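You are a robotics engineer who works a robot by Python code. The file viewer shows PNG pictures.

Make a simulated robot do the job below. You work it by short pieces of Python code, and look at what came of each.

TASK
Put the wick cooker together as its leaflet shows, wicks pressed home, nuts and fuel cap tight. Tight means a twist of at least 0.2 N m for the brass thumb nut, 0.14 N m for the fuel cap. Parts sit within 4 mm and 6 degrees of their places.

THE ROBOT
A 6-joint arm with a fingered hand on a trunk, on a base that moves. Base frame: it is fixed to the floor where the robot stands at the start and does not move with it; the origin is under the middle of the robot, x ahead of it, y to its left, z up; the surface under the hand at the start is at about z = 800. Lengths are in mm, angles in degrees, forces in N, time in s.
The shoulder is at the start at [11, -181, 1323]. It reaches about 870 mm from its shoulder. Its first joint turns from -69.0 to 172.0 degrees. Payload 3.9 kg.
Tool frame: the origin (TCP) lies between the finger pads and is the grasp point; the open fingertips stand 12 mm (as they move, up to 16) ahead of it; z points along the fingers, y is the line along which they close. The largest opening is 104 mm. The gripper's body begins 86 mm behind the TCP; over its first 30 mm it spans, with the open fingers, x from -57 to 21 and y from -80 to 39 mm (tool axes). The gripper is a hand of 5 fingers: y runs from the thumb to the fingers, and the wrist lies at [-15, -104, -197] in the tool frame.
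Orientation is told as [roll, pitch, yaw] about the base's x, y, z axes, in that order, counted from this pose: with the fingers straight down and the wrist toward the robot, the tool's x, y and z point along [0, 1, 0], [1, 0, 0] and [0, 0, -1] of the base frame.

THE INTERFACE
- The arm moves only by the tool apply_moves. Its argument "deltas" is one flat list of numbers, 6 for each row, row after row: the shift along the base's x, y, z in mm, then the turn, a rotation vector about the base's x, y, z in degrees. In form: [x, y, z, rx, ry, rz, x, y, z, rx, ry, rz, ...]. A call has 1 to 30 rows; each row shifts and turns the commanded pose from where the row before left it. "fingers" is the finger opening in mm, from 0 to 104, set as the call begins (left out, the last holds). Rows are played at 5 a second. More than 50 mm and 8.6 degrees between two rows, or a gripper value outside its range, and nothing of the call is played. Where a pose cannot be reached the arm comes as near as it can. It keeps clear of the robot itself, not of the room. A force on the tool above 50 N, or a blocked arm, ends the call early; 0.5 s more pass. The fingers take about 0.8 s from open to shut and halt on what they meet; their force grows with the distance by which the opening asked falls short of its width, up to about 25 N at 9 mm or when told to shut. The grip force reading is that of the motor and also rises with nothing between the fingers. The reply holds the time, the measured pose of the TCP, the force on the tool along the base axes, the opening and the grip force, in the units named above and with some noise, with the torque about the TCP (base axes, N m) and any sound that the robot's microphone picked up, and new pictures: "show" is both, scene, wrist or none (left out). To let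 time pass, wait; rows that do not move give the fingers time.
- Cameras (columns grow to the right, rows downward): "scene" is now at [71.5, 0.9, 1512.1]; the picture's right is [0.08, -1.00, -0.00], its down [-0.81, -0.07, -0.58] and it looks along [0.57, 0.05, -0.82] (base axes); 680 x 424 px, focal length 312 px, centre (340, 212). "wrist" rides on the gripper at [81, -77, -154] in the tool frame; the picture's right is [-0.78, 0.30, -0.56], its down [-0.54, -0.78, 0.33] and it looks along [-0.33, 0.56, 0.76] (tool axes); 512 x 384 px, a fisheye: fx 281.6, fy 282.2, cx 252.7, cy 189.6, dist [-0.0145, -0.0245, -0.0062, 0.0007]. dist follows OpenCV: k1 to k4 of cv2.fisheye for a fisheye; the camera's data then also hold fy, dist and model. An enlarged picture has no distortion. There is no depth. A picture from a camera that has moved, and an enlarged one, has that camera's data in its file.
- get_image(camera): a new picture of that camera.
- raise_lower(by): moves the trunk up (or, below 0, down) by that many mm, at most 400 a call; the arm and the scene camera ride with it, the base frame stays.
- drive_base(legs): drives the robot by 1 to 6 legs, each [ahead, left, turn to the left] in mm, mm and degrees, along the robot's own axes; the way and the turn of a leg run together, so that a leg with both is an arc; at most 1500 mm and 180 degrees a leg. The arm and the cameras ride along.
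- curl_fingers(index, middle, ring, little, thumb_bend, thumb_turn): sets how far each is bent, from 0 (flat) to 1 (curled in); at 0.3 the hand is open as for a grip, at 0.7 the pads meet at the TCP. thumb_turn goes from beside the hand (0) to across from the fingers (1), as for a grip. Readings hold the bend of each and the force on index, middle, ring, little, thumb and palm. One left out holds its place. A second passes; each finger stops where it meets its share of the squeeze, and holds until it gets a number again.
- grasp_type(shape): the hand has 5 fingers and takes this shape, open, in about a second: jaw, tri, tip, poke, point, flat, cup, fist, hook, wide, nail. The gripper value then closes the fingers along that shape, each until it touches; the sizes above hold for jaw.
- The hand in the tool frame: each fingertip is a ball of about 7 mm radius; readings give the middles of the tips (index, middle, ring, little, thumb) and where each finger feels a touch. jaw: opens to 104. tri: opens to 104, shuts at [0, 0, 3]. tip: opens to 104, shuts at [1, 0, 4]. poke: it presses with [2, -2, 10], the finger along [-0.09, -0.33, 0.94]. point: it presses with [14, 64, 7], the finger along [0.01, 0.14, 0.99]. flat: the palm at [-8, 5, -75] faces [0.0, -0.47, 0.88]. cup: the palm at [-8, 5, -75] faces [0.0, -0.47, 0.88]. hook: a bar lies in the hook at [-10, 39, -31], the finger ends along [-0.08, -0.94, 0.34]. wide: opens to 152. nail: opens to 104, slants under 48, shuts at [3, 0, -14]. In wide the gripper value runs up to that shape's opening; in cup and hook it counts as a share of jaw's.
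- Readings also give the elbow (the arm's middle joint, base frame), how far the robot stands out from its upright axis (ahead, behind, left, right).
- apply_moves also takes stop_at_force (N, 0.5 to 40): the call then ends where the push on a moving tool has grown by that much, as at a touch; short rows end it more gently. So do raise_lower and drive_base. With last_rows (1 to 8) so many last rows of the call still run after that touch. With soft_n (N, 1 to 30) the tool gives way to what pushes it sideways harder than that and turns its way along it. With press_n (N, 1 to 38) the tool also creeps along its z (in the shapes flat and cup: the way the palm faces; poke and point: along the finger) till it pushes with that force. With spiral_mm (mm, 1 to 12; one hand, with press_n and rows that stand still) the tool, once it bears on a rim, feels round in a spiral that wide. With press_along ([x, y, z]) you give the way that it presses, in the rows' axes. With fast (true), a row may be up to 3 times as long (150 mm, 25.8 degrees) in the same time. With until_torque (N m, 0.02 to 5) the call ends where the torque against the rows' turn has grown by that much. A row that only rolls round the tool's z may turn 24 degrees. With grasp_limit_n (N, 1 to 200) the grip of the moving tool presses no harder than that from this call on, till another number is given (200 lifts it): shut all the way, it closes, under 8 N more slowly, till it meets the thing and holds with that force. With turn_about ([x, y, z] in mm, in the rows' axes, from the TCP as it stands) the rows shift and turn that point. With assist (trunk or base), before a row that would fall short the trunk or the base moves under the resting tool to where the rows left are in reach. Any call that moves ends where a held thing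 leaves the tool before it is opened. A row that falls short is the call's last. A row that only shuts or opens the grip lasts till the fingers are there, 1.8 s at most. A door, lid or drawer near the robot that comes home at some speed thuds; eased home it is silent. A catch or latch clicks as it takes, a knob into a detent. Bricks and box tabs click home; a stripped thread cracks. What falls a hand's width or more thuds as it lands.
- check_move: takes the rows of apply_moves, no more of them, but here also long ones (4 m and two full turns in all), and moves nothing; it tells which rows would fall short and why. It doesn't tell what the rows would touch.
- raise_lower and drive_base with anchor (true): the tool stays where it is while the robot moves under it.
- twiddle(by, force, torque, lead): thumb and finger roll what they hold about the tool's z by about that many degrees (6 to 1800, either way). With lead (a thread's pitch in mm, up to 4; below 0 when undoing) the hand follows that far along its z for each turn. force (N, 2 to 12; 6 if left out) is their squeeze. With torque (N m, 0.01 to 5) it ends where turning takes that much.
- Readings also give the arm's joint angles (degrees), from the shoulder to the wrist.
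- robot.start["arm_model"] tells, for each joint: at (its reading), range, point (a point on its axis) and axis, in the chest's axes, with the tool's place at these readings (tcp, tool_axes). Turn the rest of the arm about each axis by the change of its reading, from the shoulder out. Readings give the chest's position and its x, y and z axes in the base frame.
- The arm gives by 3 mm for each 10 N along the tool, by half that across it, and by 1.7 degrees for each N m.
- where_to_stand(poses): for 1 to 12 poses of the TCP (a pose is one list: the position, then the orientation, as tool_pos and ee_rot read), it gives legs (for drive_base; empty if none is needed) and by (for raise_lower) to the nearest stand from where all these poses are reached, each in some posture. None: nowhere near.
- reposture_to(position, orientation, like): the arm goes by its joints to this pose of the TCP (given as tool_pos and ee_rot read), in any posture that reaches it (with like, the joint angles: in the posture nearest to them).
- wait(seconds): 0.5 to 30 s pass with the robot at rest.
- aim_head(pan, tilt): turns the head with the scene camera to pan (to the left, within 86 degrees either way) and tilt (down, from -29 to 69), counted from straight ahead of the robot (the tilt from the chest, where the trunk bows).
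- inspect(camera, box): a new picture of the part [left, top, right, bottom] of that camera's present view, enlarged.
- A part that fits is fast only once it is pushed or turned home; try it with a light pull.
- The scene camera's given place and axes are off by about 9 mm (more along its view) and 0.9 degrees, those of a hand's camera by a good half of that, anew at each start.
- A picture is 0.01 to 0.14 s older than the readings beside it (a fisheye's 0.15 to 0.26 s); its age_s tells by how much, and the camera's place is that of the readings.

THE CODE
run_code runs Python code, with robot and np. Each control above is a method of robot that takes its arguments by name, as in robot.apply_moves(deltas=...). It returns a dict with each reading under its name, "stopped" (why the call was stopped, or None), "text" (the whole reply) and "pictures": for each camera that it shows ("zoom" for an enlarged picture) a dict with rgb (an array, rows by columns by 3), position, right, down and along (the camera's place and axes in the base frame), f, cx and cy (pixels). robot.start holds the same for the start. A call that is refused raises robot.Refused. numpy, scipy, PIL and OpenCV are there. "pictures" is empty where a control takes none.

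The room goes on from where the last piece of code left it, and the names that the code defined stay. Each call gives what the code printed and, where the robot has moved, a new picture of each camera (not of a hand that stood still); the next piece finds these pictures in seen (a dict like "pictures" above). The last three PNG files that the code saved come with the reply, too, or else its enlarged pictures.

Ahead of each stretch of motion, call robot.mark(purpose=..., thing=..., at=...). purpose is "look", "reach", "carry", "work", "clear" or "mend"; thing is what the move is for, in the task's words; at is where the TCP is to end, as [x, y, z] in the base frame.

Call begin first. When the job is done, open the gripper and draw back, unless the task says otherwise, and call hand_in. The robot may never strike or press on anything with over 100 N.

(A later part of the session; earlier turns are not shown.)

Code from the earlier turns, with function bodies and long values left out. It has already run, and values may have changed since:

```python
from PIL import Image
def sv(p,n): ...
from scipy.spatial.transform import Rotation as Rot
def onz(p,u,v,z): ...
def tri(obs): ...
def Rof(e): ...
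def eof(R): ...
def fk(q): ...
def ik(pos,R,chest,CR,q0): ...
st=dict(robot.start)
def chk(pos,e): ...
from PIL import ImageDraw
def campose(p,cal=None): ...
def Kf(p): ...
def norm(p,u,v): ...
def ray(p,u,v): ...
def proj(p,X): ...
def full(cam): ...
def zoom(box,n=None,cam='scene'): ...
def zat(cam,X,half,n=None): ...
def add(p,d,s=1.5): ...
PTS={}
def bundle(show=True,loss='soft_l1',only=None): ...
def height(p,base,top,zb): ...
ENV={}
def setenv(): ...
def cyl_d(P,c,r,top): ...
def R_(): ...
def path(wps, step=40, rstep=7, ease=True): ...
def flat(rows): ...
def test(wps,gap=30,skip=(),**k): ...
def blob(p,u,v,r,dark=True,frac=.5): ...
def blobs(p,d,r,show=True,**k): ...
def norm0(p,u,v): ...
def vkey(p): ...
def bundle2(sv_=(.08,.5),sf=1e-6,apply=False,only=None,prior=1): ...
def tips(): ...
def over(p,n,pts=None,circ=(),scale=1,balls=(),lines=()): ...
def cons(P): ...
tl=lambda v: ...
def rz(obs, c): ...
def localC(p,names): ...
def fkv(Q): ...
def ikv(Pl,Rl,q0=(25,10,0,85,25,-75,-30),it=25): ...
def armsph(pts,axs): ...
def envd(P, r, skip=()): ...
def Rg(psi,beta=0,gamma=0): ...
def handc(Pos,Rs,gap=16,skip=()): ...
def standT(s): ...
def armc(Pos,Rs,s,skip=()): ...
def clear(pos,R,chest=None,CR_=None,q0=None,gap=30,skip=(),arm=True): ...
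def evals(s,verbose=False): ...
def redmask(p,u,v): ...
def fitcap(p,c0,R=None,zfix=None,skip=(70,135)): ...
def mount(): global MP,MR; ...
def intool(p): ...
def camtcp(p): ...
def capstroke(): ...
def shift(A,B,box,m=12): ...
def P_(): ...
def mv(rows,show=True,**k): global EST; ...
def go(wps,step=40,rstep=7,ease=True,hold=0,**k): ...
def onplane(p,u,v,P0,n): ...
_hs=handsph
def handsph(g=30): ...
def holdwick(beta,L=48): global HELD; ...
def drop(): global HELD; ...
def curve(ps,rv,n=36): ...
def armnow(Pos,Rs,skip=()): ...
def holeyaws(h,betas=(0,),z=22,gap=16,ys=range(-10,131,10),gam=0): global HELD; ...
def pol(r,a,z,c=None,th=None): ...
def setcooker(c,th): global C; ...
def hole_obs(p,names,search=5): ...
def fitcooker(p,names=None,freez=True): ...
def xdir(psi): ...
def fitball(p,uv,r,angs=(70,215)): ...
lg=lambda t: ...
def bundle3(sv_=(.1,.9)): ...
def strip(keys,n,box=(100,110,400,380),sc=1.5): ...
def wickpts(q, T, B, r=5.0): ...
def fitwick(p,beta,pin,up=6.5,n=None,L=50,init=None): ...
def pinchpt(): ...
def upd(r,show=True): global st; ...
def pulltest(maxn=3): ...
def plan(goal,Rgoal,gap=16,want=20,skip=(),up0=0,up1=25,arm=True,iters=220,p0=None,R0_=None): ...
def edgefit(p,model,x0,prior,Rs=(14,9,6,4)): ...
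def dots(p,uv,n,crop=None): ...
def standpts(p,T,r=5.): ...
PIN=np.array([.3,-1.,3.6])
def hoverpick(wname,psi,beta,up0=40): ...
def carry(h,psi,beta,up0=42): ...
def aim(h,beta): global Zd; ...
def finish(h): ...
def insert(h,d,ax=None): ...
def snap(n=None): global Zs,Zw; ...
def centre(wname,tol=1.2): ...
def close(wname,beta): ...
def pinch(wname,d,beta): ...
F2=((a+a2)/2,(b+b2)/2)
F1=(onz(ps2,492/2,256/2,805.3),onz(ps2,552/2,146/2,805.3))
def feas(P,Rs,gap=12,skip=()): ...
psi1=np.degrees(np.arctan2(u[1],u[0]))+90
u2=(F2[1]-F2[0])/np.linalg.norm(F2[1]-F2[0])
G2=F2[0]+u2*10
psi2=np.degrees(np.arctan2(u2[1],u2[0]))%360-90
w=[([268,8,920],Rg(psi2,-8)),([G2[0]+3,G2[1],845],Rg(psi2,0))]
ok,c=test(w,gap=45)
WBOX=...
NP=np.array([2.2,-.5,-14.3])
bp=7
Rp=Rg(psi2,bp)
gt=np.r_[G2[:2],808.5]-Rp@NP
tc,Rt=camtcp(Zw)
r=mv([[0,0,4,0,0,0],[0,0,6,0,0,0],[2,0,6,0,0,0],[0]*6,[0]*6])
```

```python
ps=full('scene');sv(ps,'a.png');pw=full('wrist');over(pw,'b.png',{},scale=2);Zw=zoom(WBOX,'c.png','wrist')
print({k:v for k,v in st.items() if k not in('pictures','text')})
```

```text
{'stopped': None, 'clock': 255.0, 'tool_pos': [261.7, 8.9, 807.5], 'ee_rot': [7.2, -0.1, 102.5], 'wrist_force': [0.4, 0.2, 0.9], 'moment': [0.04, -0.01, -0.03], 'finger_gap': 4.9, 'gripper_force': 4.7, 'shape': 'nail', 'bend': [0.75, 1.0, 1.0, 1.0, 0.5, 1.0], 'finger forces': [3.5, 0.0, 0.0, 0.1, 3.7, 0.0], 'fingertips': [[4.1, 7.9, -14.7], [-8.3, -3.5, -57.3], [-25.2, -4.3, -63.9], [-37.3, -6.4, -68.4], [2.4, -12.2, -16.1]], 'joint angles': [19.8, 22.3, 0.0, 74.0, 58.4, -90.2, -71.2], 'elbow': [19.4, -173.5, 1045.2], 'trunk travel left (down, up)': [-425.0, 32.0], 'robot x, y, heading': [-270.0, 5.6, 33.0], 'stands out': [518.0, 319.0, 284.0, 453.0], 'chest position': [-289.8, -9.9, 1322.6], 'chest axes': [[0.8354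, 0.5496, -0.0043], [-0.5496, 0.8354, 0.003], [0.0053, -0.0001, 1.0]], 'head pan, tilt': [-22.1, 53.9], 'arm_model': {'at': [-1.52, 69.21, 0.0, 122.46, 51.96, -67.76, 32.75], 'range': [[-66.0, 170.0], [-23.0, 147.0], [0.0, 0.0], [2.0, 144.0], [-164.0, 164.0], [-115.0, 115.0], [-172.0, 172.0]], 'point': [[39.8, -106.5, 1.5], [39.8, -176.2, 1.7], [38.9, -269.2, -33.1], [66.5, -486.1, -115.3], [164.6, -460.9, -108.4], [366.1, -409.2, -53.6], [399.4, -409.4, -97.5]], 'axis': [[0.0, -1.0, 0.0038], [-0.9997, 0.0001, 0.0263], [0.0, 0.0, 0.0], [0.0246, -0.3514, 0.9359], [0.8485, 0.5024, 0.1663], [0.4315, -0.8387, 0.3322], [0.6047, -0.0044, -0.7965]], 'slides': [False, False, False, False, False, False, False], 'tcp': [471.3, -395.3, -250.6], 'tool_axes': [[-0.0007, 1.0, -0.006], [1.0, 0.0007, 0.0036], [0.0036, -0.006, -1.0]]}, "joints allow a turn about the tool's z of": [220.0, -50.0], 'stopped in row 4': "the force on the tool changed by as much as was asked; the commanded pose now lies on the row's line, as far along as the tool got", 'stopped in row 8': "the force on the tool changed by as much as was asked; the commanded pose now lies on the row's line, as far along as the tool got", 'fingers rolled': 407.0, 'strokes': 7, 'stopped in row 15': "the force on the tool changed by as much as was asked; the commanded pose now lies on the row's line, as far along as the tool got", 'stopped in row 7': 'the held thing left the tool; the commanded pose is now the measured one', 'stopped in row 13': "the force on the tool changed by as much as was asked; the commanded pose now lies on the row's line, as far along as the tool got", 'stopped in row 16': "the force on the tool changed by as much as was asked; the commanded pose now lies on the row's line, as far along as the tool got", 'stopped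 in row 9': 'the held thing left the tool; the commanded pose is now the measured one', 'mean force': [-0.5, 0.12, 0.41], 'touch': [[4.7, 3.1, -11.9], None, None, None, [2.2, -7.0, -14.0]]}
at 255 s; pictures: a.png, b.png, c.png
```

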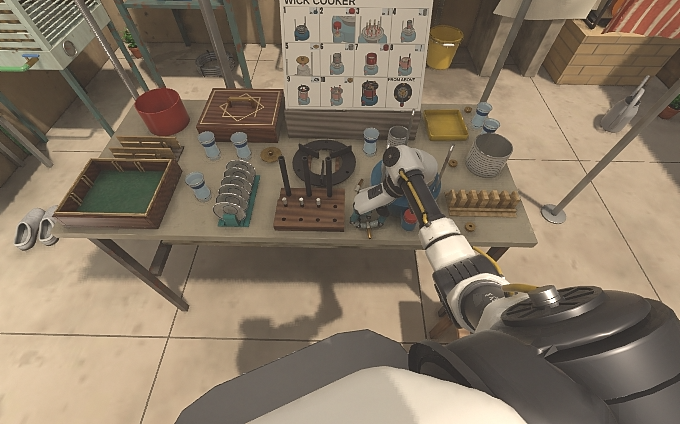

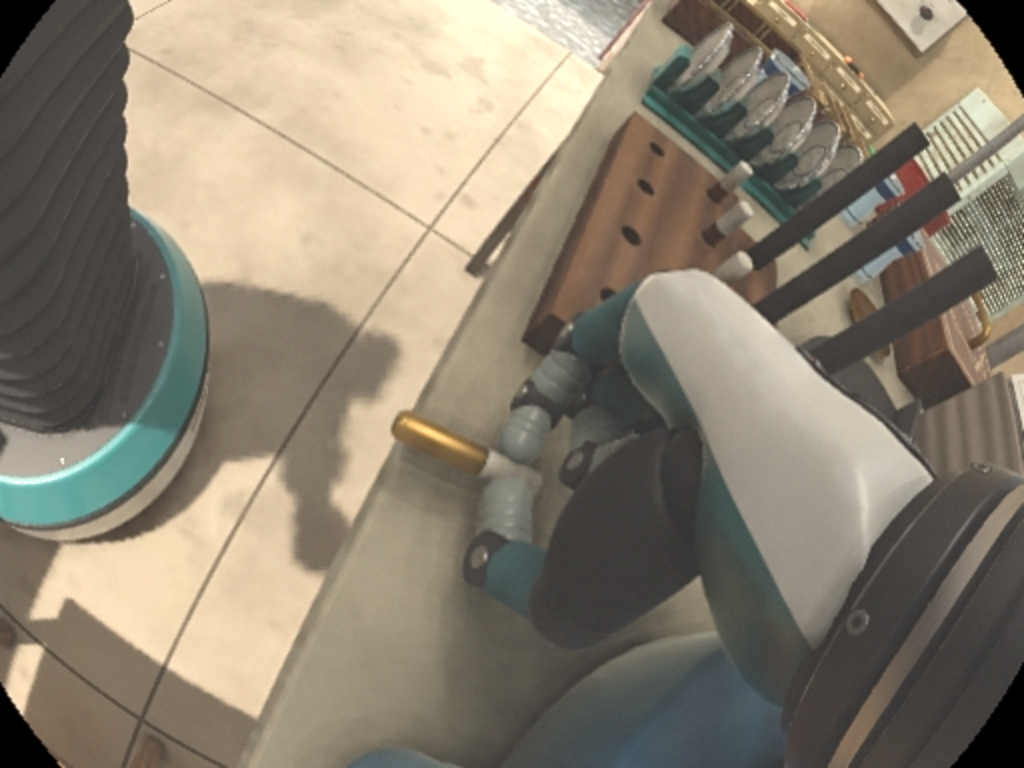

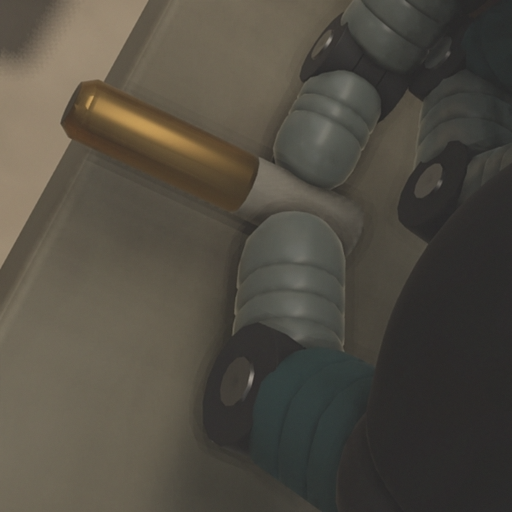

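```python
print(_hs(10).round(0).tolist())
print(robot.start['arm_model']['range'])
```

```text
[[0.0, 13.0, 4.0, 8.0], [1.0, 17.0, -1.0, 8.0], [1.0, 20.0, -5.0, 8.0], [2.0, 24.0, -9.0, 8.0], [3.0, 28.0, -16.0, 8.0], [3.0, 31.0, -22.0, 9.0], [4.0, 34.0, -29.0, 9.0], [6.0, 32.0, -43.0, 10.0], [8.0, 30.0, -56.0, 10.0], [10.0, 28.0, -70.0, 11.0], [-10.0, 28.0, -75.0, 11.0], [-10.0, 27.0, -63.0, 10.0], [-10.0, 27.0, -52.0, 10.0], [-10.0, 26.0, -40.0, 9.0], [-10.0, 18.0, -40.0, 9.0], [-9.0, 10.0, -40.0, 8.0], [-9.0, 2.0, -40.0, 8.0], [-29.0, 26.0, -77.0, 11.0], [-28.0, 25.0, -66.0, 10.0], [-28.0, 23.0, -55.0, 10.0], [-27.0, 22.0, -44.0, 9.0], [-27.0, 14.0, -45.0, 9.0], [-26.0, 7.0, -45.0, 8.0], [-26.0, -1.0, -46.0, 8.0], [-47.0, 20.0, -78.0, 11.0], [-45.0, 18.0, -69.0, 10.0], [-44.0, 16.0, -61.0, 10.0], [-42.0, 14.0, -52.0, 9.0], [-41.0, 8.0, -53.0, 9.0], [-39.0, 2.0, -53.0, 8.0], [-38.0, -4.0, -54.0, 8.0], [0.0, -13.0, 3.0, 9.0], [0.0, -16.0, -1.0, 9.0], [0.0, -19.0, -4.0, 10.0], [0.0, -22.0, -8.0, 10.0], [0.0, -27.0, -19.0, 12.0], [0.0, -31.0, -29.0, 13.0], [0.0, -36.0, -40.0, 15.0], [0.0, -35.0, -53.0, 16.0], [0.0, -35.0, -67.0, 16.0], [0.0, -35.0, -80.0, 17.0], [6.0, 15.0, -88.0, 17.0], [6.0, 2.0, -94.0, 17.0], [6.0, -10.0, -100.0, 17.0], [6.0, -22.0, -106.0, 17.0], [6.0, -35.0, -112.0, 17.0], [-10.0, 15.0, -88.0, 17.0], [-10.0, 2.0, -94.0, 17.0], [-10.0, -10.0, -100.0, 17.0], [-10.0, -22.0, -106.0, 17.0], [-10.0, -35.0, -112.0, 17.0], [-26.0, 15.0, -88.0, 17.0], [-26.0, 2.0, -94.0, 17.0], [-26.0, -10.0, -100.0, 17.0], [-26.0, -22.0, -106.0, 17.0], [-26.0, -35.0, -112.0, 17.0], [-41.0, 15.0, -88.0, 17.0], [-41.0, 2.0, -94.0, 17.0], [-41.0, -10.0, -100.0, 17.0], [-41.0, -22.0, -106.0, 17.0], [-41.0, -35.0, -112.0, 17.0], [-15.0, -58.0, -135.0, 36.0], [-15.0, -78.0, -163.0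, 45.0], [-15.0, -104.0, -197.0, 52.0], [81.0, -77.0, -154.0, 28.0], [70.0, -88.0, -175.0, 25.0], [40.0, -95.0, -185.0, 22.0]]
[[-66.0, 170.0], [-23.0, 147.0], [0.0, 0.0], [2.0, 144.0], [-164.0, 164.0], [-115.0, 115.0], [-172.0, 172.0]]
at 255 s; pictures: none, as the robot has not moved
```

```python
_hs_tip=_hs
def _hs_nail(g=10):
    S=[]
    def chain(pts,n=3):
        for a,b in zip(pts[:-1],pts[1:]):
            for t in np.linspace(0,1,n,endpoint=False): S.append(np.array(a)*(1-t)+np.array(b)*t)
        S.append(np.array(pts[-1],float))
    chain([(4,g/2+4,-14.5,7.5),(4,g*.42+18,-15,8),(5,32+g*.22,-30,9),(10,28,-70,11)])
    chain([(-10,28,-75,11),(-10,22,-45,9),(-8,-3,-57,8)]);chain([(-29,26,-77,11),(-27,20,-50,9),(-25,-4,-64,8)]);chain([(-47,20,-78,11),(-42,14,-56,9),(-37,-6,-68,8)])
    chain([(2.4,-g/2-7.5,-16,8.5),(2,-g*.42-22,-19,10),(0,-38-g*.15,-42,15),(0,-35,-80,17)])
    for x in(6,-10,-26,-41): chain([(x,15,-88,17),(x,-10,-100,17),(x,-35,-112,17)],2)
    S+=[[-15,-58,-135,36],[-15,-78,-163,45],[-15,-104,-197,52],[81,-77,-154,28],[70,-88,-175,25],[40,-95,-185,22]]
    return np.array(S,float)
_hs=_hs_nail
NPW=np.array([3.4,-2,-13.])
for h,zp in(('h4',916),('h3',916),('wf3',845)):
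    X=np.array(PTS[h],float) if h in PTS else None;X[2]=zp
    print(h,X.round())
    for beta in(-60,-70,-80,-90):
        psis=np.arange(60,141,10);Rs=np.array([Rg(p,beta) for p in psis]);P=X-Rs@NPW
        d,dt,da,e,Q,body=feas(P,Rs,10)
        print(beta,[(int(p),int(a),int(b),int(c),int(ee),int(q[4]),int(q[5]),int(q[6])) for p,a,b,c,ee,q in zip(psis,d,dt,da,e,Q) if a>-3])
```

```text
h4 [ 379. -100.  916.]
-60 [(60, -2, 97, 107, 0, -21, -31, -21), (110, -2, 91, 88, 0, 110, -31, -134), (120, -2, 90, 76, 0, 117, -47, -146)]
-70 [(60, -2, 70, 81, 0, -49, -23, 0), (110, -2, 63, 99, 0, 131, -29, -161), (120, -2, 63, 88, 0, 131, -46, -166)]
-80 [(60, -2, 44, 66, 0, -83, -22, 29), (110, -2, 36, 107, 54, 150, -33, -172), (120, -2, 35, 100, 45, 143, -49, -172)]
-90 [(110, -2, 10, 118, 124, 162, -41, -172), (120, -2, 10, 111, 101, 152, -57, -172)]
h3 [ 405. -118.  916.]
-60 [(60, -2, 92, 91, 0, -17, -28, -21), (70, -2, 93, 102, 0, 0, -23, -36)]
-70 [(130, -2, 63, 87, 1, 123, -71, -172), (140, -2, 63, 89, 41, 108, -91, -172)]
-80 [(130, -1, 35, 101, 52, 130, -76, -172)]
-90 [(140, -2, 10, 105, 99, 121, -98, -172)]
wf3 [257.  98. 845.]
-60 [(60, 15, 37, 148, 0, -74, -25, 0), (70, 15, 37, 152, 0, -53, -18, -23), (80, 15, 37, 158, 0, -14, -20, -65), (90, 15, 37, 162, 0, 13, -26, -89), (100, 15, 37, 159, 0, 33, -32, -104), (110, 15, 37, 134, 0, 50, -38, -115), (120, 15, 37, 110, 0, 65, -44, -126), (130, 15, 37, 90, 0, 77, -52, -136), (140, 15, 28, 76, 0, 84, -62, -144)]
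-70 [(60, 15, 36, 143, 0, -102, -26, 23), (70, 15, 36, 143, 0, -102, -15, 24), (80, 15, 36, 151, 8, -48, -5, -34), (90, 15, 36, 158, 0, 18, -14, -101), (100, 15, 36, 158, 0, 43, -22, -120), (110, 15, 36, 128, 0, 63, -28, -133), (120, 15, 36, 99, 0, 79, -36, -144), (130, 15, 30, 72, 0, 90, -46, -153), (140, 15, 6, 52, 0, 97, -58, -160)]
-80 [(60, 14, 36, 138, 0, -122, -31, 39), (70, 14, 36, 139, 0, -130, -20, 49), (80, 14, 36, 153, 18, 36, 1, -128), (90, 14, 36, 155, 0, 45, -5, -132), (100, 14, 36, 149, 0, 72, -14, -151), (110, 14, 36, 115, 0, 90, -23, -163), (120, 14, 36, 83, 0, 102, -33, -170), (130, 14, 21, 53, 11, 108, -45, -172), (140, 4, -4, 28, 23, 110, -58, -172)]
-90 [(60, 5, 25, 135, 0, -136, -39, 48), (70, 7, 26, 165, 64, 28, 15, -126), (80, 8, 27, 149, 0, 18, 16, -117), (90, 10, 27, 153, 41, 96, -2, -172), (100, 10, 28, 133, 112, 125, -14, -172), (110, 12, 29, 101, 103, 125, -25, -172), (120, 13, 30, 70, 92, 125, -37, -172), (130, 13, 11, 38, 86, 124, -50, -172), (140, -1, -13, 7, 84, 121, -63, -172)]
at 255 s; pictures: none, as the robot has not moved
```

```python
Zw=zoom(WBOX,None,'wrist');T,B=fitwick(Zw,-80,NPW,up=9,n='b.png');ax=(B-T)/50;print(ax,np.degrees(np.arctan2(ax[2],ax[0])),np.degrees(np.arcsin(ax[1])))
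HELD=np.array([[*(T+(B-T)*t),5] for t in np.linspace(.1,.9,7)])
Rw=Rg(108,-78);print('axis in base',Rw@ax)
g=np.r_[PTS['wf3'][:2],822+13]-Rw@B;print(g)
w=plan(g,Rw,gap=10,up0=25,up1=8,want=14);test(w,gap=10,step=25,rstep=6)
rows,poses=path(w,25,6)
for p,R in poses: print((p+R@T).round(),(p+R@B).round())
```

```text
wick T [ -7.3  -1.2 -13.8] B [40.6 -0.2  0.7] x [-2.4  1.   1.7 -5.4  0.9] med res 0.8
[1.  0.  0.3] 16.790325998690843 1.1455677273494664
axis in base [ 0.1  0.  -1. ]
[264.3 100.8 874.9]
plan [([262.0, 8.0, 833.0], [7.0, -0.0, 102.0]), ([262.0, 12.0, 853.0], [2.0, -0.0, 103.0]), ([264.0, 89.0, 889.0], [-63.0, -1.0, 107.0]), ([264.0, 101.0, 883.0], [-78.0, -0.0, 108.0]), ([264.0, 101.0, 875.0], [-78.0, -0.0, 108.0])]
17 rows; every row is in reach ; clear [(13, 'blk7', 'hand67'), (15, 'rodL', 'hand60'), (21, 'blk3', 'hand67'), (21, 'blk6', 'hand67')] q [ -11.   11.    0.  104.   69.  -23. -142.]
[271.   9. 833.] [222.  -1. 825.]
[270.  10. 858.] [222.   0. 848.]
[269.  14. 870.] [223.   5. 856.]
[268.  20. 878.] [223.  10. 858.]
[267.  26. 884.] [224.  17. 859.]
[266.  32. 889.] [226.  24. 860.]
[265.  40. 893.] [228.  32. 861.]
[263.  47. 897.] [230.  40. 860.]
[262.  55. 899.] [232.  48. 860.]
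[261.  62. 901.] [235.  57. 859.]
[259.  69. 902.] [238.  65. 857.]
[258.  76. 903.] [241.  72. 856.]
[257.  82. 903.] [245.  80. 854.]
[256.  87. 902.] [249.  86. 852.]
[254.  91. 900.] [252.  92. 850.]
[253.  95. 895.] [256.  97. 846.]
[253.  96. 885.] [257.  98. 835.]
at 255 s; pictures: scene, wrist, b.png
```

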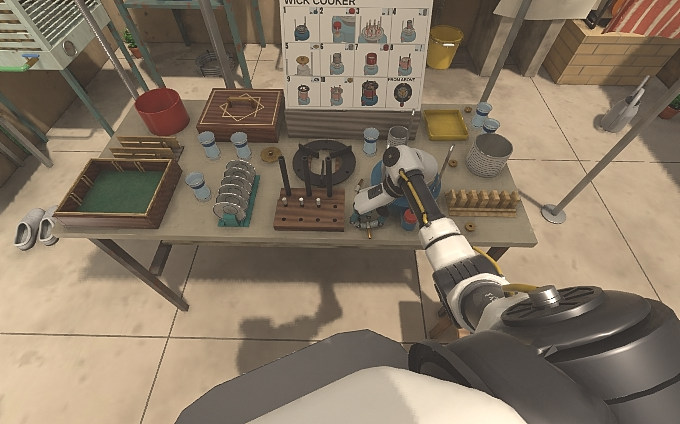

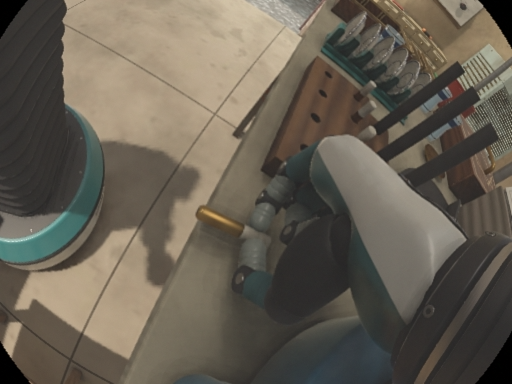

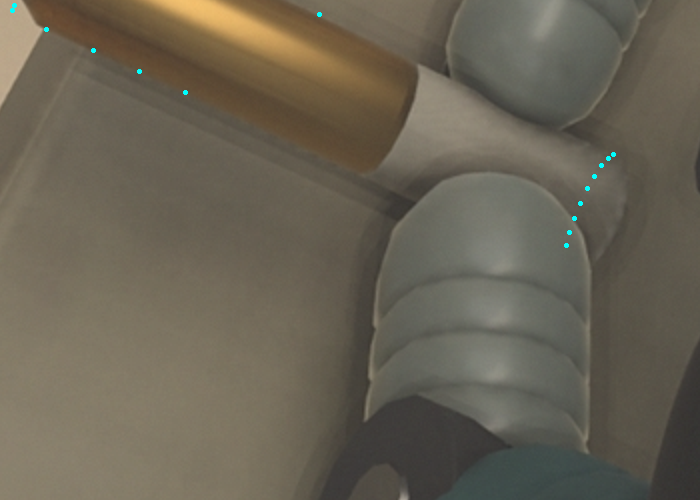

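```python
Rw=Rg(108,-77);B0=np.array([41.5,-1,-3.]);g=np.r_[PTS['wf3'][:2],822+12]-Rw@B0
robot.mark(purpose='mend',thing='fallen wick: stand it in the rack',at=[float(v) for v in g-[0,0,28]])
w=[(P_()+[0,0,25],R_()),(np.array([264,14,853.]),Rg(103,2)),(np.array([266,88,888.]),Rg(107,-63)),(g+[0,0,7],Rw),(g,Rw)]
ok,c=test(w,gap=10,step=25,rstep=5.5)
if ok and c>8:
    r=go(w,step=25,rstep=5.5,hold=2);print(r.get('touch'))
    Zw=zoom([175,175,305,305],'b.png','wrist');Zs=zat('scene',np.r_[PTS['wf3'][:2],845],25,'c.png')
```

```text
18 rows; every row is in reach ; clear [(12, 'blk7', 'hand67'), (15, 'rodL', 'hand60'), (18, 'blk3', 'hand67'), (19, 'blk6', 'hand67')] q [ -10.   10.    0.  103.   66.  -24. -140.]
t 259.3 pos [266.1, 101.7, 874.1] rot [-77.3, -0.2, 108.0] F [0.33, 0.17, -0.32] M [0.01, 0.02, 0.02] gap 4.8 ff [3.4, 0.1, 0.0, 0.1, 3.5, 0.0]  
[[4.8, 2.9, -11.9], None, None, None, [2.5, -6.9, -14.3]]
at 259 s; pictures: scene, wrist, b.png, c.png
```

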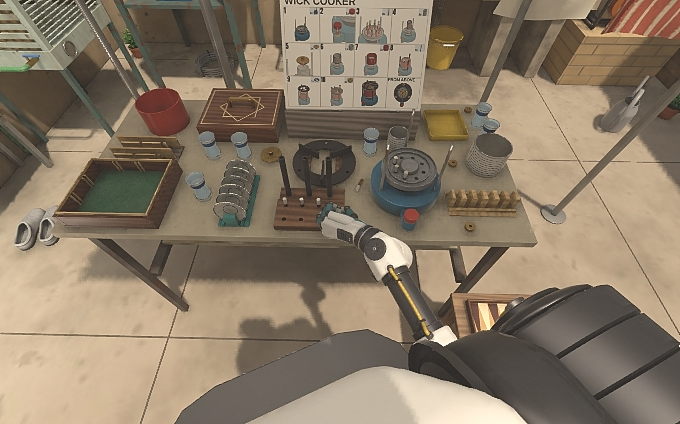

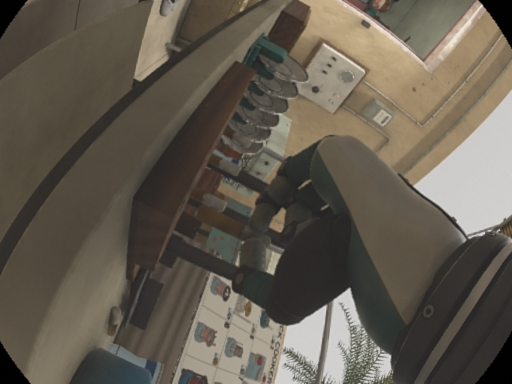

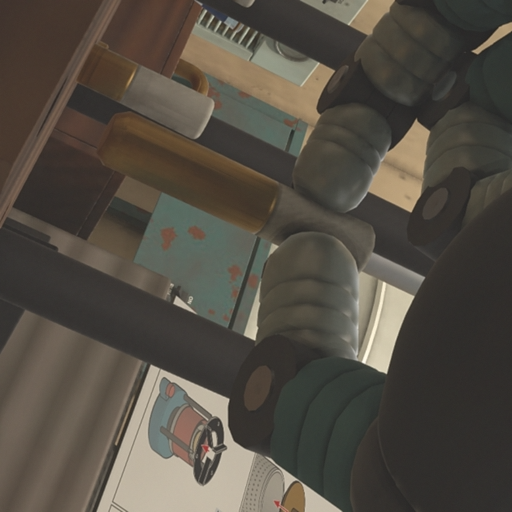

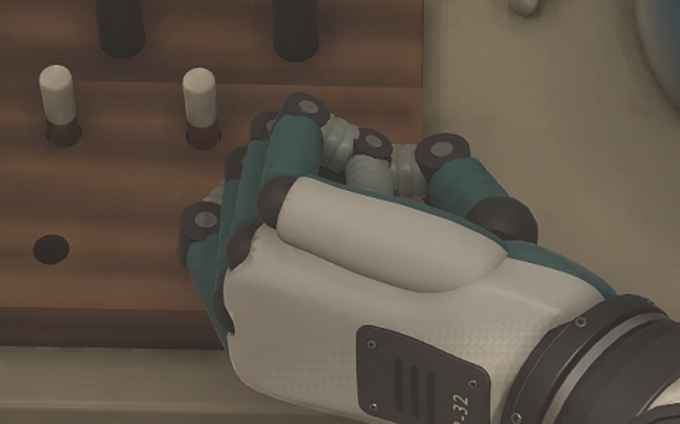

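```python
Zw=zoom([192,183,277,268],None,'wrist');q=intool(Zw);print(Zw['rgb'].shape,Zw['f'])
im=np.clip((Zw['rgb']/255.)**.7*300,0,255).astype(np.uint8);Image.fromarray(im).resize((1024,1024),Image.BICUBIC).save('b.png')
def cylpts(q,T,B,r=5.):
    o,_=campose(q);a=(B-T)/np.linalg.norm(B-T);v=(T+B)/2-o;s=np.cross(a,v);s/=np.linalg.norm(s);f=np.cross(s,a)
    if f@v<0: f=-f
    Q=[];N=[]
    for t in np.linspace(22,46,9):
        for sg in(1,-1): Q.append(T+a*t+sg*r*s);N.append(sg*s)
    for t in np.radians(np.linspace(-65,65,11)):
        Q.append(T+a*20+r*(-f*np.cos(t)+s*np.sin(t)));N.append(a)
    Q=np.array(Q);uv=proj(q,Q);n=proj(q,Q+.5*np.array(N))-uv;return uv,n/np.linalg.norm(n,axis=1)[:,None]
pin=np.array([3.65,-2,-13.1])
def TBn(x):
    a=np.array([np.cos(np.radians(x[0])),np.tan(np.radians(x[1])),np.sin(np.radians(x[0]))]);a/=np.linalg.norm(a);c=pin+[0,x[3],x[4]];return c-a*x[2],c+a*(50-x[2])
x,e=edgefit(Zw,lambda x:cylpts(q,*TBn(x)),np.array([14,1,11,0,0.]),np.array([8,5,3,.4,.6]),Rs=(18,10,6,4))
T,B=TBn(x);print(x,e,T,B)
im2=Image.open('b.png');dr=ImageDraw.Draw(im2)
for u,v in (np.r_[cylpts(q,T,B)[0],proj(q,np.array([T,B]))]+.5)*2-.5: dr.ellipse([u-2,v-2,u+2,v+2],fill=(0,255,255))
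im2.crop((0,100,1024,700)).save('c.png')
```

```text
(512, 512, 3) 1628.0
[10.2 -1.6 11.3  0.2  1.6] 0.5147903716728068 [ -7.5  -1.5 -13.5] [41.7 -2.9 -4.6]
at 259 s; pictures: b.png, c.png
```

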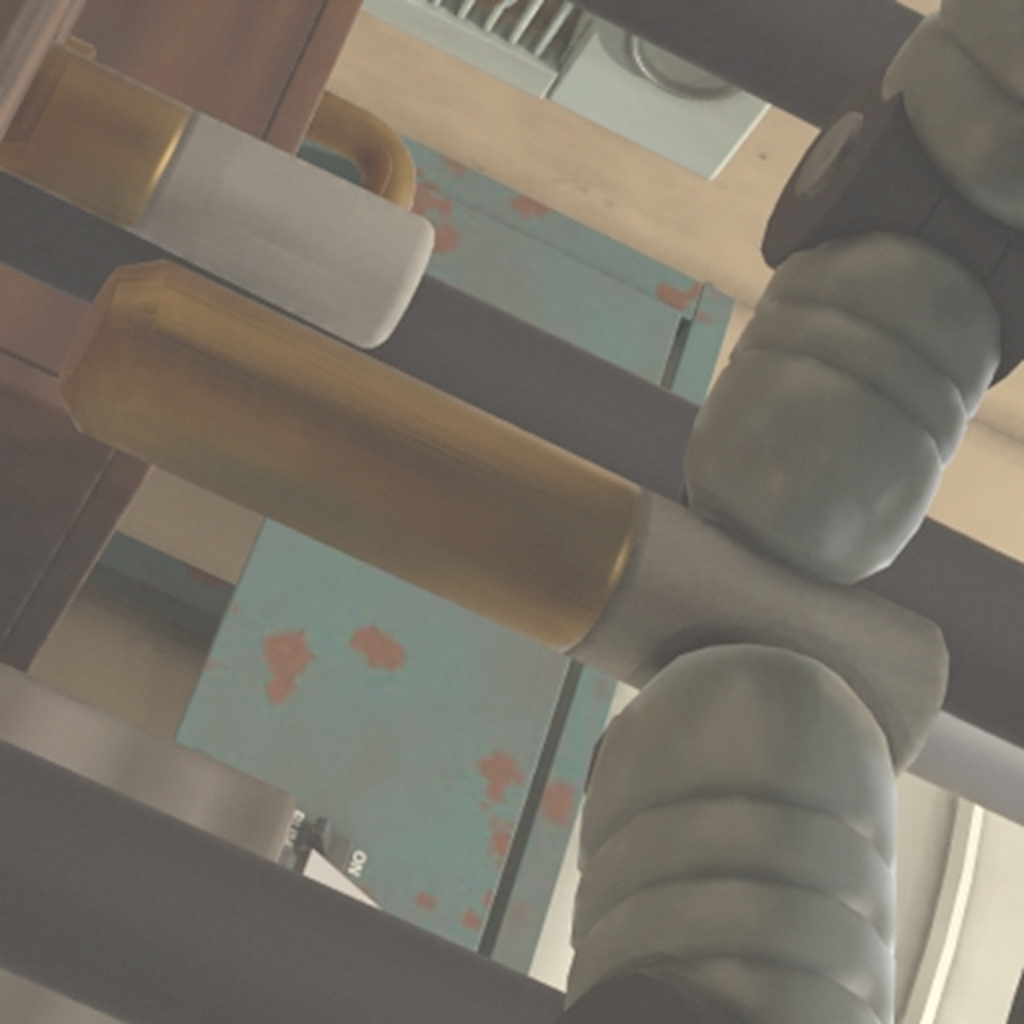

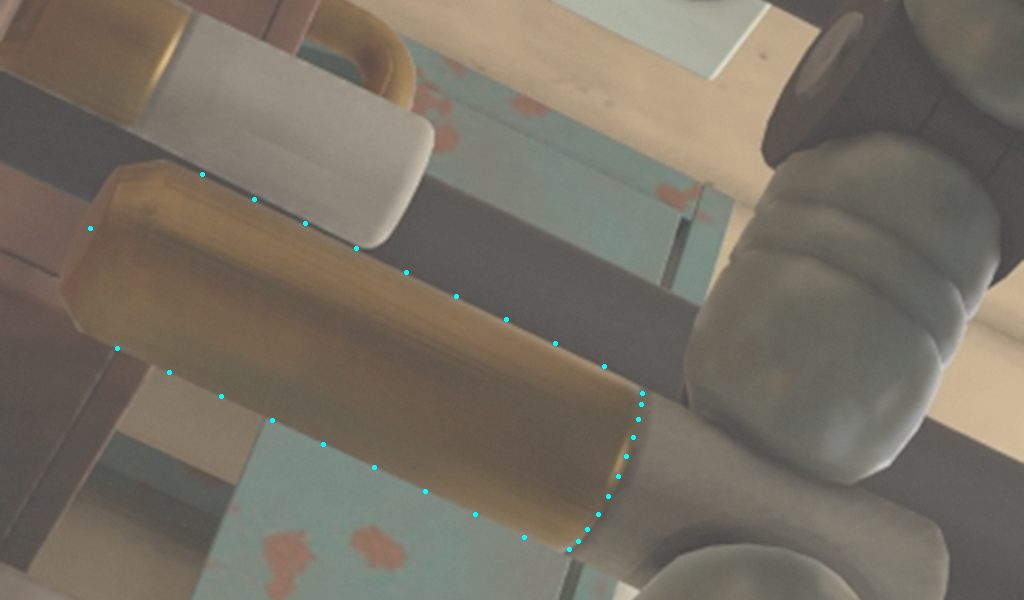

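```python
tc,Rt=camtcp(Zw);print(tc,P_(),Rt@(B-T)/50)
tip=(tc+P_())/2+Rt@B;d=np.r_[PTS['wf3'][:2],822]-tip;print('need',d)
z0_=P_()[2]
r=mv([[d[0],d[1],-4,0,0,0],[0,0,-4,0,0,0]]+[[0,0,-3,0,0,0]]*8,stop_at_force=2.0);print('depth',round(z0_-P_()[2]+d[2],1),r.get('touch'))
Zw=zoom([175,175,305,305],'b.png','wrist')
```

```text
[265.8 104.5 874.5] [267.1 102.3 873.9] [-0. -0. -1.]
need [  2.7   1.8 -12.6]
t 262.0 pos [269.5, 104.4, 845.3] rot [-77.1, -0.1, 108.2] F [0.5, 0.0, 0.7] M [-0.01, -0.03, -0.03] gap 4.9 ff [3.8, 0.0, 0.1, 0.0, 3.9, 0.0] STOP stopped in row 10: the force on the tool changed by as much as was ask 
depth 16.1 [[2.9, 2.9, -11.6], None, None, None, [2.7, -7.6, -14.4]]
at 262 s; pictures: scene, wrist, b.png
```

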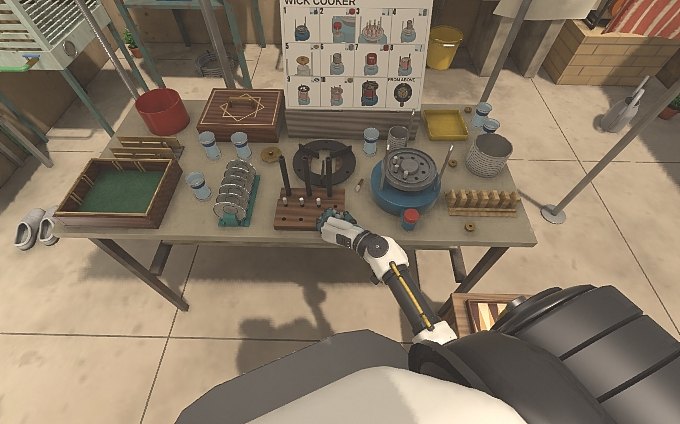

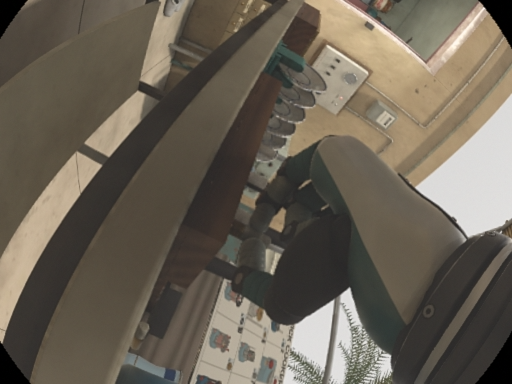

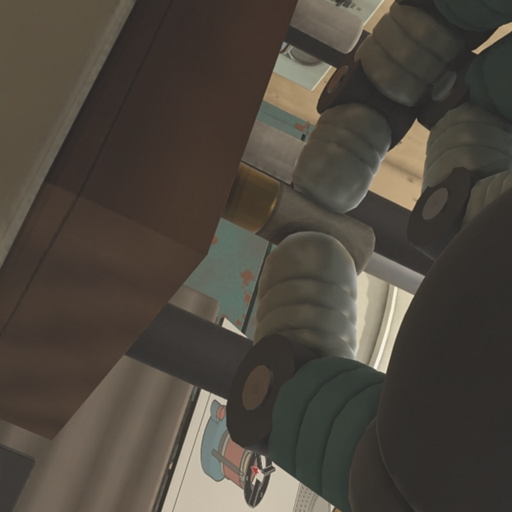

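```python
print(F1,psi1)
Wt=np.array([384.2,58.4,805.3]);Bt=np.array([430.5,47.1,805.3]);u=(Bt-Wt)/np.linalg.norm(Bt-Wt)
ENVx=dict(ENV);ENV['wf3']=(PTS['wf3'][:2],5,855)
# plate as discs
ENV['plate']=(np.array([477.,180]),108,822)
HELD0=HELD.copy();drop()
for name,hs,pp in(('tip',_hs_tip,np.array([0.3,-1,3.6])),('nail',_hs_nail,np.array([3.3,-2,-15.]))):
    _hs=hs;print(name)
    X=Wt+u*10;X[2]=807.5
    for gam in(-8,0,8):
      for beta in(-60,-50,-40,-30,-20,0,20,40):
        psis=np.arange(46,107,10);Rs=np.array([Rg(p,beta,gam) for p in psis]);P=X-Rs@pp
        d,dt,da,e,Q,body=feas(P,Rs,18)
        o=[(int(p),int(a),int(b),int(c),int(q[5])) for p,a,b,c,ee,q in zip(psis,d,dt,da,e,Q) if a>0 and ee<2 and c>0]
        if o: print(gam,beta,o)
_hs=_hs_nail;HELD=HELD0
```

```text
(array([384.2,  58.4, 805.3]), array([430.5,  47.1, 805.3])) 76.29915412444703
tip
-8 -60 [(86, 0, -9, 57, -14)]
-8 -50 [(56, 1, 0, 44, -16), (66, 8, 0, 56, -11), (76, 5, 0, 79, -18)]
-8 -40 [(46, 2, 0, 40, -27), (56, 4, 0, 54, -23), (66, 8, 0, 75, -25), (76, 1, 0, 71, -29)]
-8 -30 [(46, 3, 1, 60, -32), (56, 5, 1, 77, -33), (66, 4, 1, 60, -35)]
-8 -20 [(46, 5, 2, 64, -38), (56, 1, 2, 46, -40)]
0 -60 [(66, 3, -5, 48, -11), (76, 3, -2, 60, -8), (86, 2, -4, 73, -17)]
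0 -50 [(66, 5, 2, 53, -21), (76, 6, 2, 74, -24)]
0 -40 [(56, 0, 3, 58, -33), (66, 5, 3, 74, -33), (76, 4, 3, 69, -36)]
0 -30 [(56, 1, 4, 72, -41), (66, 5, 4, 55, -43), (76, 0, 4, 38, -45)]
0 -20 [(46, 0, 5, 55, -47), (56, 2, 5, 39, -48)]
8 -60 [(76, 0, 0, 56, -17)]
8 -50 [(66, 0, 0, 53, -30), (76, 8, 0, 70, -30), (86, 3, 0, 79, -34)]
8 -40 [(66, 1, 1, 75, -40), (76, 7, 1, 70, -42), (86, 1, 1, 53, -44)]
8 -30 [(66, 1, 2, 56, -49), (76, 4, 2, 40, -51)]
nail
8 -60 [(76, 0, -7, 42, -14)]
at 262 s; pictures: none, as the robot has not moved
```

```python
_hs=_hs_tip;drop()
for h,zp in(('h4',917),('h3',917),('h2',917),('h1',917),('h0',917),('wf2',846),('wb3',846)):
    X=np.array(PTS[h],float);X[2]=zp;print(h)
    for beta in(30,40,50):
        psis=np.arange(-40,141,10);Rs=np.array([Rg(p,beta) for p in psis]);P=X-Rs@PIN
        d,dt,da,e,Q,body=feas(P,Rs,10,skip=('boss','burner'))
        d2=handc(P,Rs,10)
        o=[(int(p),int(a),int(a2),int(c),int(q[5]),int(bb)) for p,a,a2,c,ee,q,bb in zip(psis,d,d2,da,e,Q,body) if a>3 and ee<2 and c>3]
        if o: print(' ',beta,o)
_hs=_hs_nail;HELD=HELD0
```

```text
h4
h3
h2
  30 [(10, 4, 3, 45, -51, 255), (20, 10, 3, 50, -58, 258), (30, 15, 3, 60, -67, 273)]
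  40 [(10, 4, 3, 53, -48, 263), (20, 10, 3, 62, -60, 262)]
  50 [(10, 5, 3, 64, -51, 266), (20, 11, 3, 79, -68, 291)]
h1
  30 [(20, 10, 1, 34, -59, 256), (30, 6, 2, 49, -67, 277)]
  40 [(10, 8, 0, 29, -51, 248), (20, 15, 1, 43, -62, 274)]
  50 [(0, 5, 0, 31, -39, 249), (10, 21, 0, 41, -52, 255)]
h0
wf2
  30 [(-40, 11, 11, 176, 68, -1), (-30, 11, 11, 170, 63, 30), (-10, 9, 9, 160, -50, -33), (0, 10, 10, 156, -52, -9), (10, 8, 8, 152, -55, 15), (20, 6, 6, 137, -58, 38), (30, 6, 6, 110, -61, 60), (40, 8, 8, 82, -66, 79), (50, 9, 9, 55, -71, 93)]
  40 [(-40, 7, 7, 172, 57, 11), (-30, 7, 7, 166, 52, 49), (0, 3, 3, 150, -44, 17), (10, 4, 4, 146, -48, 45), (20, 5, 5, 123, -52, 69), (30, 4, 4, 92, -57, 88), (40, 5, 5, 60, -64, 104), (50, 4, 4, 28, -71, 114)]
  50 [(-40, 3, 3, 170, 45, 24), (30, 3, 3, 79, -54, 110)]
wb3
  30 [(-40, 9, 9, 142, 67, 57), (-10, 4, 4, 137, -51, 21), (0, 6, 6, 127, -51, 44), (10, 9, 9, 104, -53, 69), (20, 11, 11, 79, -56, 92), (30, 6, 6, 54, -59, 111)]
  40 [(-40, 4, 4, 145, 57, 69), (-10, 3, 3, 135, -41, 43), (0, 6, 6, 125, -43, 69), (10, 9, 9, 99, -46, 94), (20, 13, 13, 72, -50, 116), (30, 9, 9, 44, -56, 134)]
  50 [(0, 5, 5, 102, -34, 91), (10, 9, 9, 85, -39, 116), (20, 6, 6, 69, -46, 135)]
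at 262 s; pictures: none, as the robot has not moved
```

```python
robot.mark(purpose='mend',thing='wick: regrip from above',at=[257.,97.,852.])
mv([[0]*6],fingers=22);drop()
Rw=Rg(100,-20);X=PTS['wf3'].copy();X[2]=855;g=X-[0,0,6.5]-Rw@PIN
w=[(P_()+[-6,-2,28],Rg(108,-73)),(g+[0,0,40],Rw)]
ok,c=test(w,gap=22,step=30,rstep=7.5)
_hs=_hs_tip;print(clear(g+[0,0,40],Rw,gap=104))
if ok and c>3:
    go(w,step=30,rstep=7.5)
    r=upd(robot.grasp_type(shape='tip'))
    go([(g+[0,0,21],Rw)],hold=4,fingers=21)
    WBOX=[178,185,278,285];snap('hF2')
    x,e=edgefit(Zw,lambda x:standpts(Zw,X+[x[0],x[1],0]),[0,0],2.,Rs=(22,14,9,6,4));tc,Rt=camtcp(Zw);Xs=X+[x[0],x[1],0]
    dots(Zw,standpts(Zw,Xs)[0],'a.png',(50,200,850,800));d=Xs-[0,0,6.5]-(tc+Rt@PIN);print('offset',x,'res',round(e,2),'move',d,'tcp',tc,P_())
    Zs=zat('scene',X,25,'c.png')
```

```text
t 263.4 pos [269.6, 104.6, 845.1] rot [-77.1, -0.2, 108.2] F [-0.29, -0.04, 0.59] M [-0.01, 0.0, -0.01] gap 22.9 ff [0.1, 0.1, 0.0, 0.0, 0.1, 0.0]  
10 rows; every row is in reach ; clear [(5, 'wf3', 'hand31'), (19, 'wf3', 'hand0'), (28, 'blk6', 'hand3'), (28, 'blk7', 'hand3')] q [ 10.  11.   0. 104.  37. -81. -67.]
([(48, 'wb2', 'hand0'), (54, 'wb1', 'hand0'), (55, 'wf3', 'hand31')], array([ 10.2,  10.6,   0. , 104.4,  36.6, -80.8, -67. ]), np.float64(2.072452859262297e-13))
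t 265.9 pos [256.9, 98.1, 890.2] rot [-20.3, 0.0, 99.8] F [-0.5, -1.1, 0.4] M [-0.02, 0.0, 0.0] gap 22.9 ff [0.1, 0.1, 0.0, 0.0, 0.0, 0.1]  
t 266.8 pos [256.6, 98.4, 890.2] rot [-20.4, -0.1, 99.9] F [-0.3, 0.3, -0.4] M [0.01, 0.0, -0.01] gap 92.8 ff [0.1, 0.0, 0.0, 0.0, 0.1, 0.1]  
t 268.4 pos [255.6, 99.2, 872.7] rot [-19.7, 0.5, 99.9] F [0.08, 0.09, -0.09] M [-0.02, 0.0, 0.01] gap 23.5 ff [0.1, 0.1, 0.0, 0.0, 0.0, 0.1]  
offset [2.  2.5] res 0.5 move [  3.3   1.5 -20.4] tcp [254.5 100.1 872.4] [255.7  99.1 872.9]
at 268 s; pictures: scene, wrist, a.png, c.png
```

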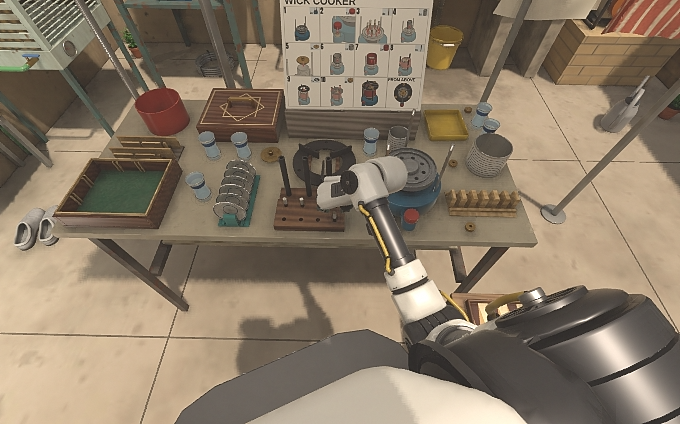

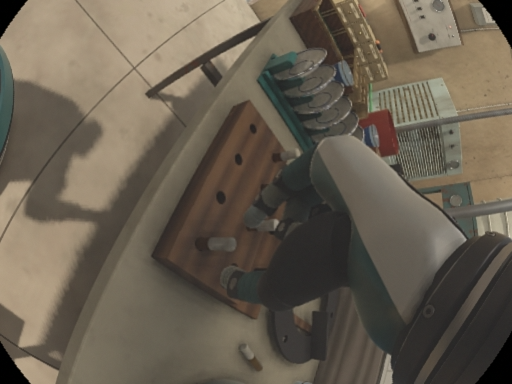

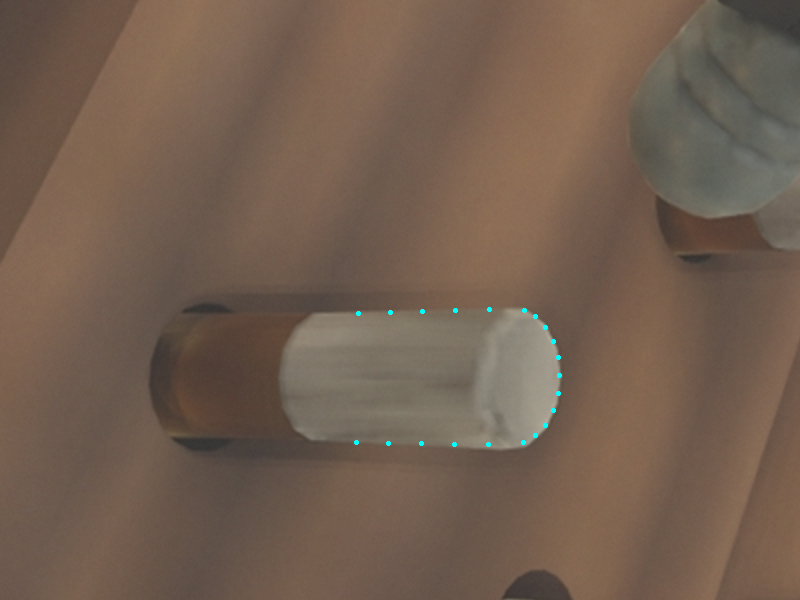

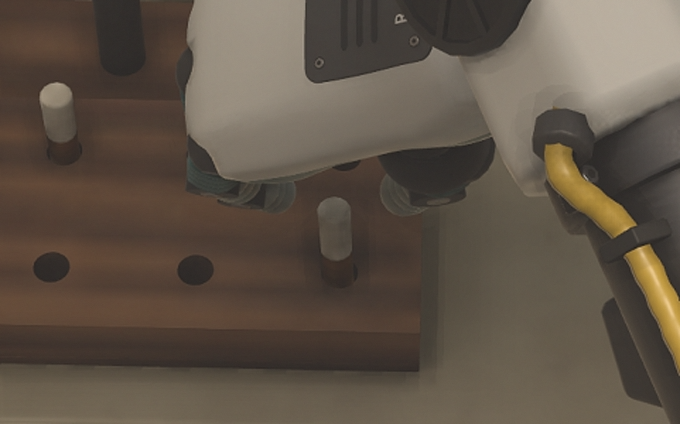

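```python
for zz in(853,854,855,856,857):
    X0=PTS['wf3'].copy();X0[2]=zz
    a=edgefit(Zw,lambda x:standpts(Zw,X0+[x[0],x[1],0]),[1.5,2],3.,Rs=(22,14,9,6,4));b=edgefit(Zs,lambda x:standpts(Zs,X0+[x[0],x[1],0]),[0,0],3.,Rs=(9,6,4))
    print(zz,a,b)
for n in('wb2','wb1'):
    X0=PTS[n].copy();X0[2]=855;print(n,edgefit(Zs,lambda x:standpts(Zs,X0+[x[0],x[1],0]),[0,0],3.,Rs=(9,6,4)))
for n in('wf2','wf1'): print(n,proj(Zs,np.r_[PTS[n][:2],822]))
```

```text
853 (array([3.7, 4. ]), np.float64(0.931069925381873)) (array([4.2, 2.3]), np.float64(0.23261600241780248))
854 (array([2.9, 3.3]), np.float64(0.7611682012999268)) (array([3.5, 2.1]), np.float64(0.27174773650320383))
855 (array([2. , 2.5]), np.float64(0.47406564468902057)) (array([2.8, 2. ]), np.float64(0.252591077410216))
856 (array([1.1, 1.8]), np.float64(0.45881698898158596)) (array([2.1, 1.9]), np.float64(0.2766269954347683))
857 (array([0.2, 1.1]), np.float64(0.49240314723021833)) (array([1.4, 1.7]), np.float64(0.38903660610125423))
wb2 (array([3. , 1.3]), np.float64(0.8986759767660969))
wb1 (array([0.1, 0.5]), np.float64(0.03661083789484985))
wf2 [196.8 272.7]
wf1 [ 53.7 270.4]
at 268 s; pictures: none, as the robot has not moved
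```

```python
robot.mark(purpose='reach',thing='wick',at=[float(v) for v in P_()+d])
PTS['F2']=PTS['wf3']+[2,2.2,0];ENV['F2']=ENV.pop('wf3')
ok=pinch('F2',d+[0,0,-1.5],-20);print(ok)
def settle(beta):
    r=mv([[0,0,4,0,0,0],[0,0,4,0,0,0],[0]*6,[0]*6]);snap();pin=pinchpt();T,B=fitwick(Zw,beta,pin,up=7.5,n='b.png')
    up=(pin-T)@(B-T)/50;print('gap',r['finger_gap'],'pin',pin,'grip below apex',round(up,1),r['fingertips'][::4]);return r['finger_gap']<5 and up>5
if ok:
    robot.mark(purpose='carry',thing='wick',at=[float(v) for v in PTS['h0']+[0,0,20]]);print(settle(-20))
```

```text
t 269.6 pos [257.9, 102.0, 850.0] rot [-19.7, 0.5, 99.9] F [0.08, 0.15, 0.05] M [0.0, 0.0, -0.02] gap 19.2 ff [0.0, 0.0, 0.0, 0.0, 0.0, 0.0]  
low offset x,y -1.3 0.1 res 0.5 z 851.2
t 270.3 pos [259.5, 101.5, 850.5] rot [-19.7, 0.5, 99.9] F [-0.09, -0.39, -0.46] M [0.0, -0.02, 0.01] gap 19.2 ff [0.0, 0.0, 0.0, 0.0, 0.1, 0.0]  
low offset x,y -1.4 0.4 res 0.93 z 851.0
t 271.0 pos [259.8, 101.1, 851.6] rot [-19.7, 0.5, 99.9] F [0.19, -0.27, -0.18] M [0.01, 0.01, 0.01] gap 19.2 ff [0.0, 0.0, 0.0, 0.0, 0.1, 0.0]  
low offset x,y 0.2 -0.2 res 0.55 z 850.8
t 272.4 pos [259.8, 100.8, 851.6] rot [-19.7, 0.5, 99.9] F [0.03, -0.33, 0.24] M [0.02, 0.04, 0.01] gap 2.1 ff [5.8, 0.0, 0.0, 0.1, 6.0, 0.0]  
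[[1.5, 8.8, 4.7], [0.5, -11.2, 3.2]] [[1.4, 3.5, 4.1], None, None, None, [0.8, -6.3, 2.5]]
True
t 273.3 pos [260.1, 101.5, 858.3] rot [-19.7, 0.5, 99.9] F [-0.28, -0.13, -0.24] M [0.02, -0.04, 0.02] gap 2.1 ff [6.1, 0.0, 0.0, 0.0, 6.1, 0.0]  
wick T [-0.5  0.2 -4.3] B [15.6 -1.  43. ] x [ 0.9  1.2  0.2 -1.  -1. ] med res 0.42
gap 2.1 pin [ 1.2 -1.1  3.2] grip below apex 7.7 [[1.5, 8.8, 4.7], [0.5, -11.2, 3.2]]
True
at 273 s; pictures: scene, wrist, a.png, b.png
```

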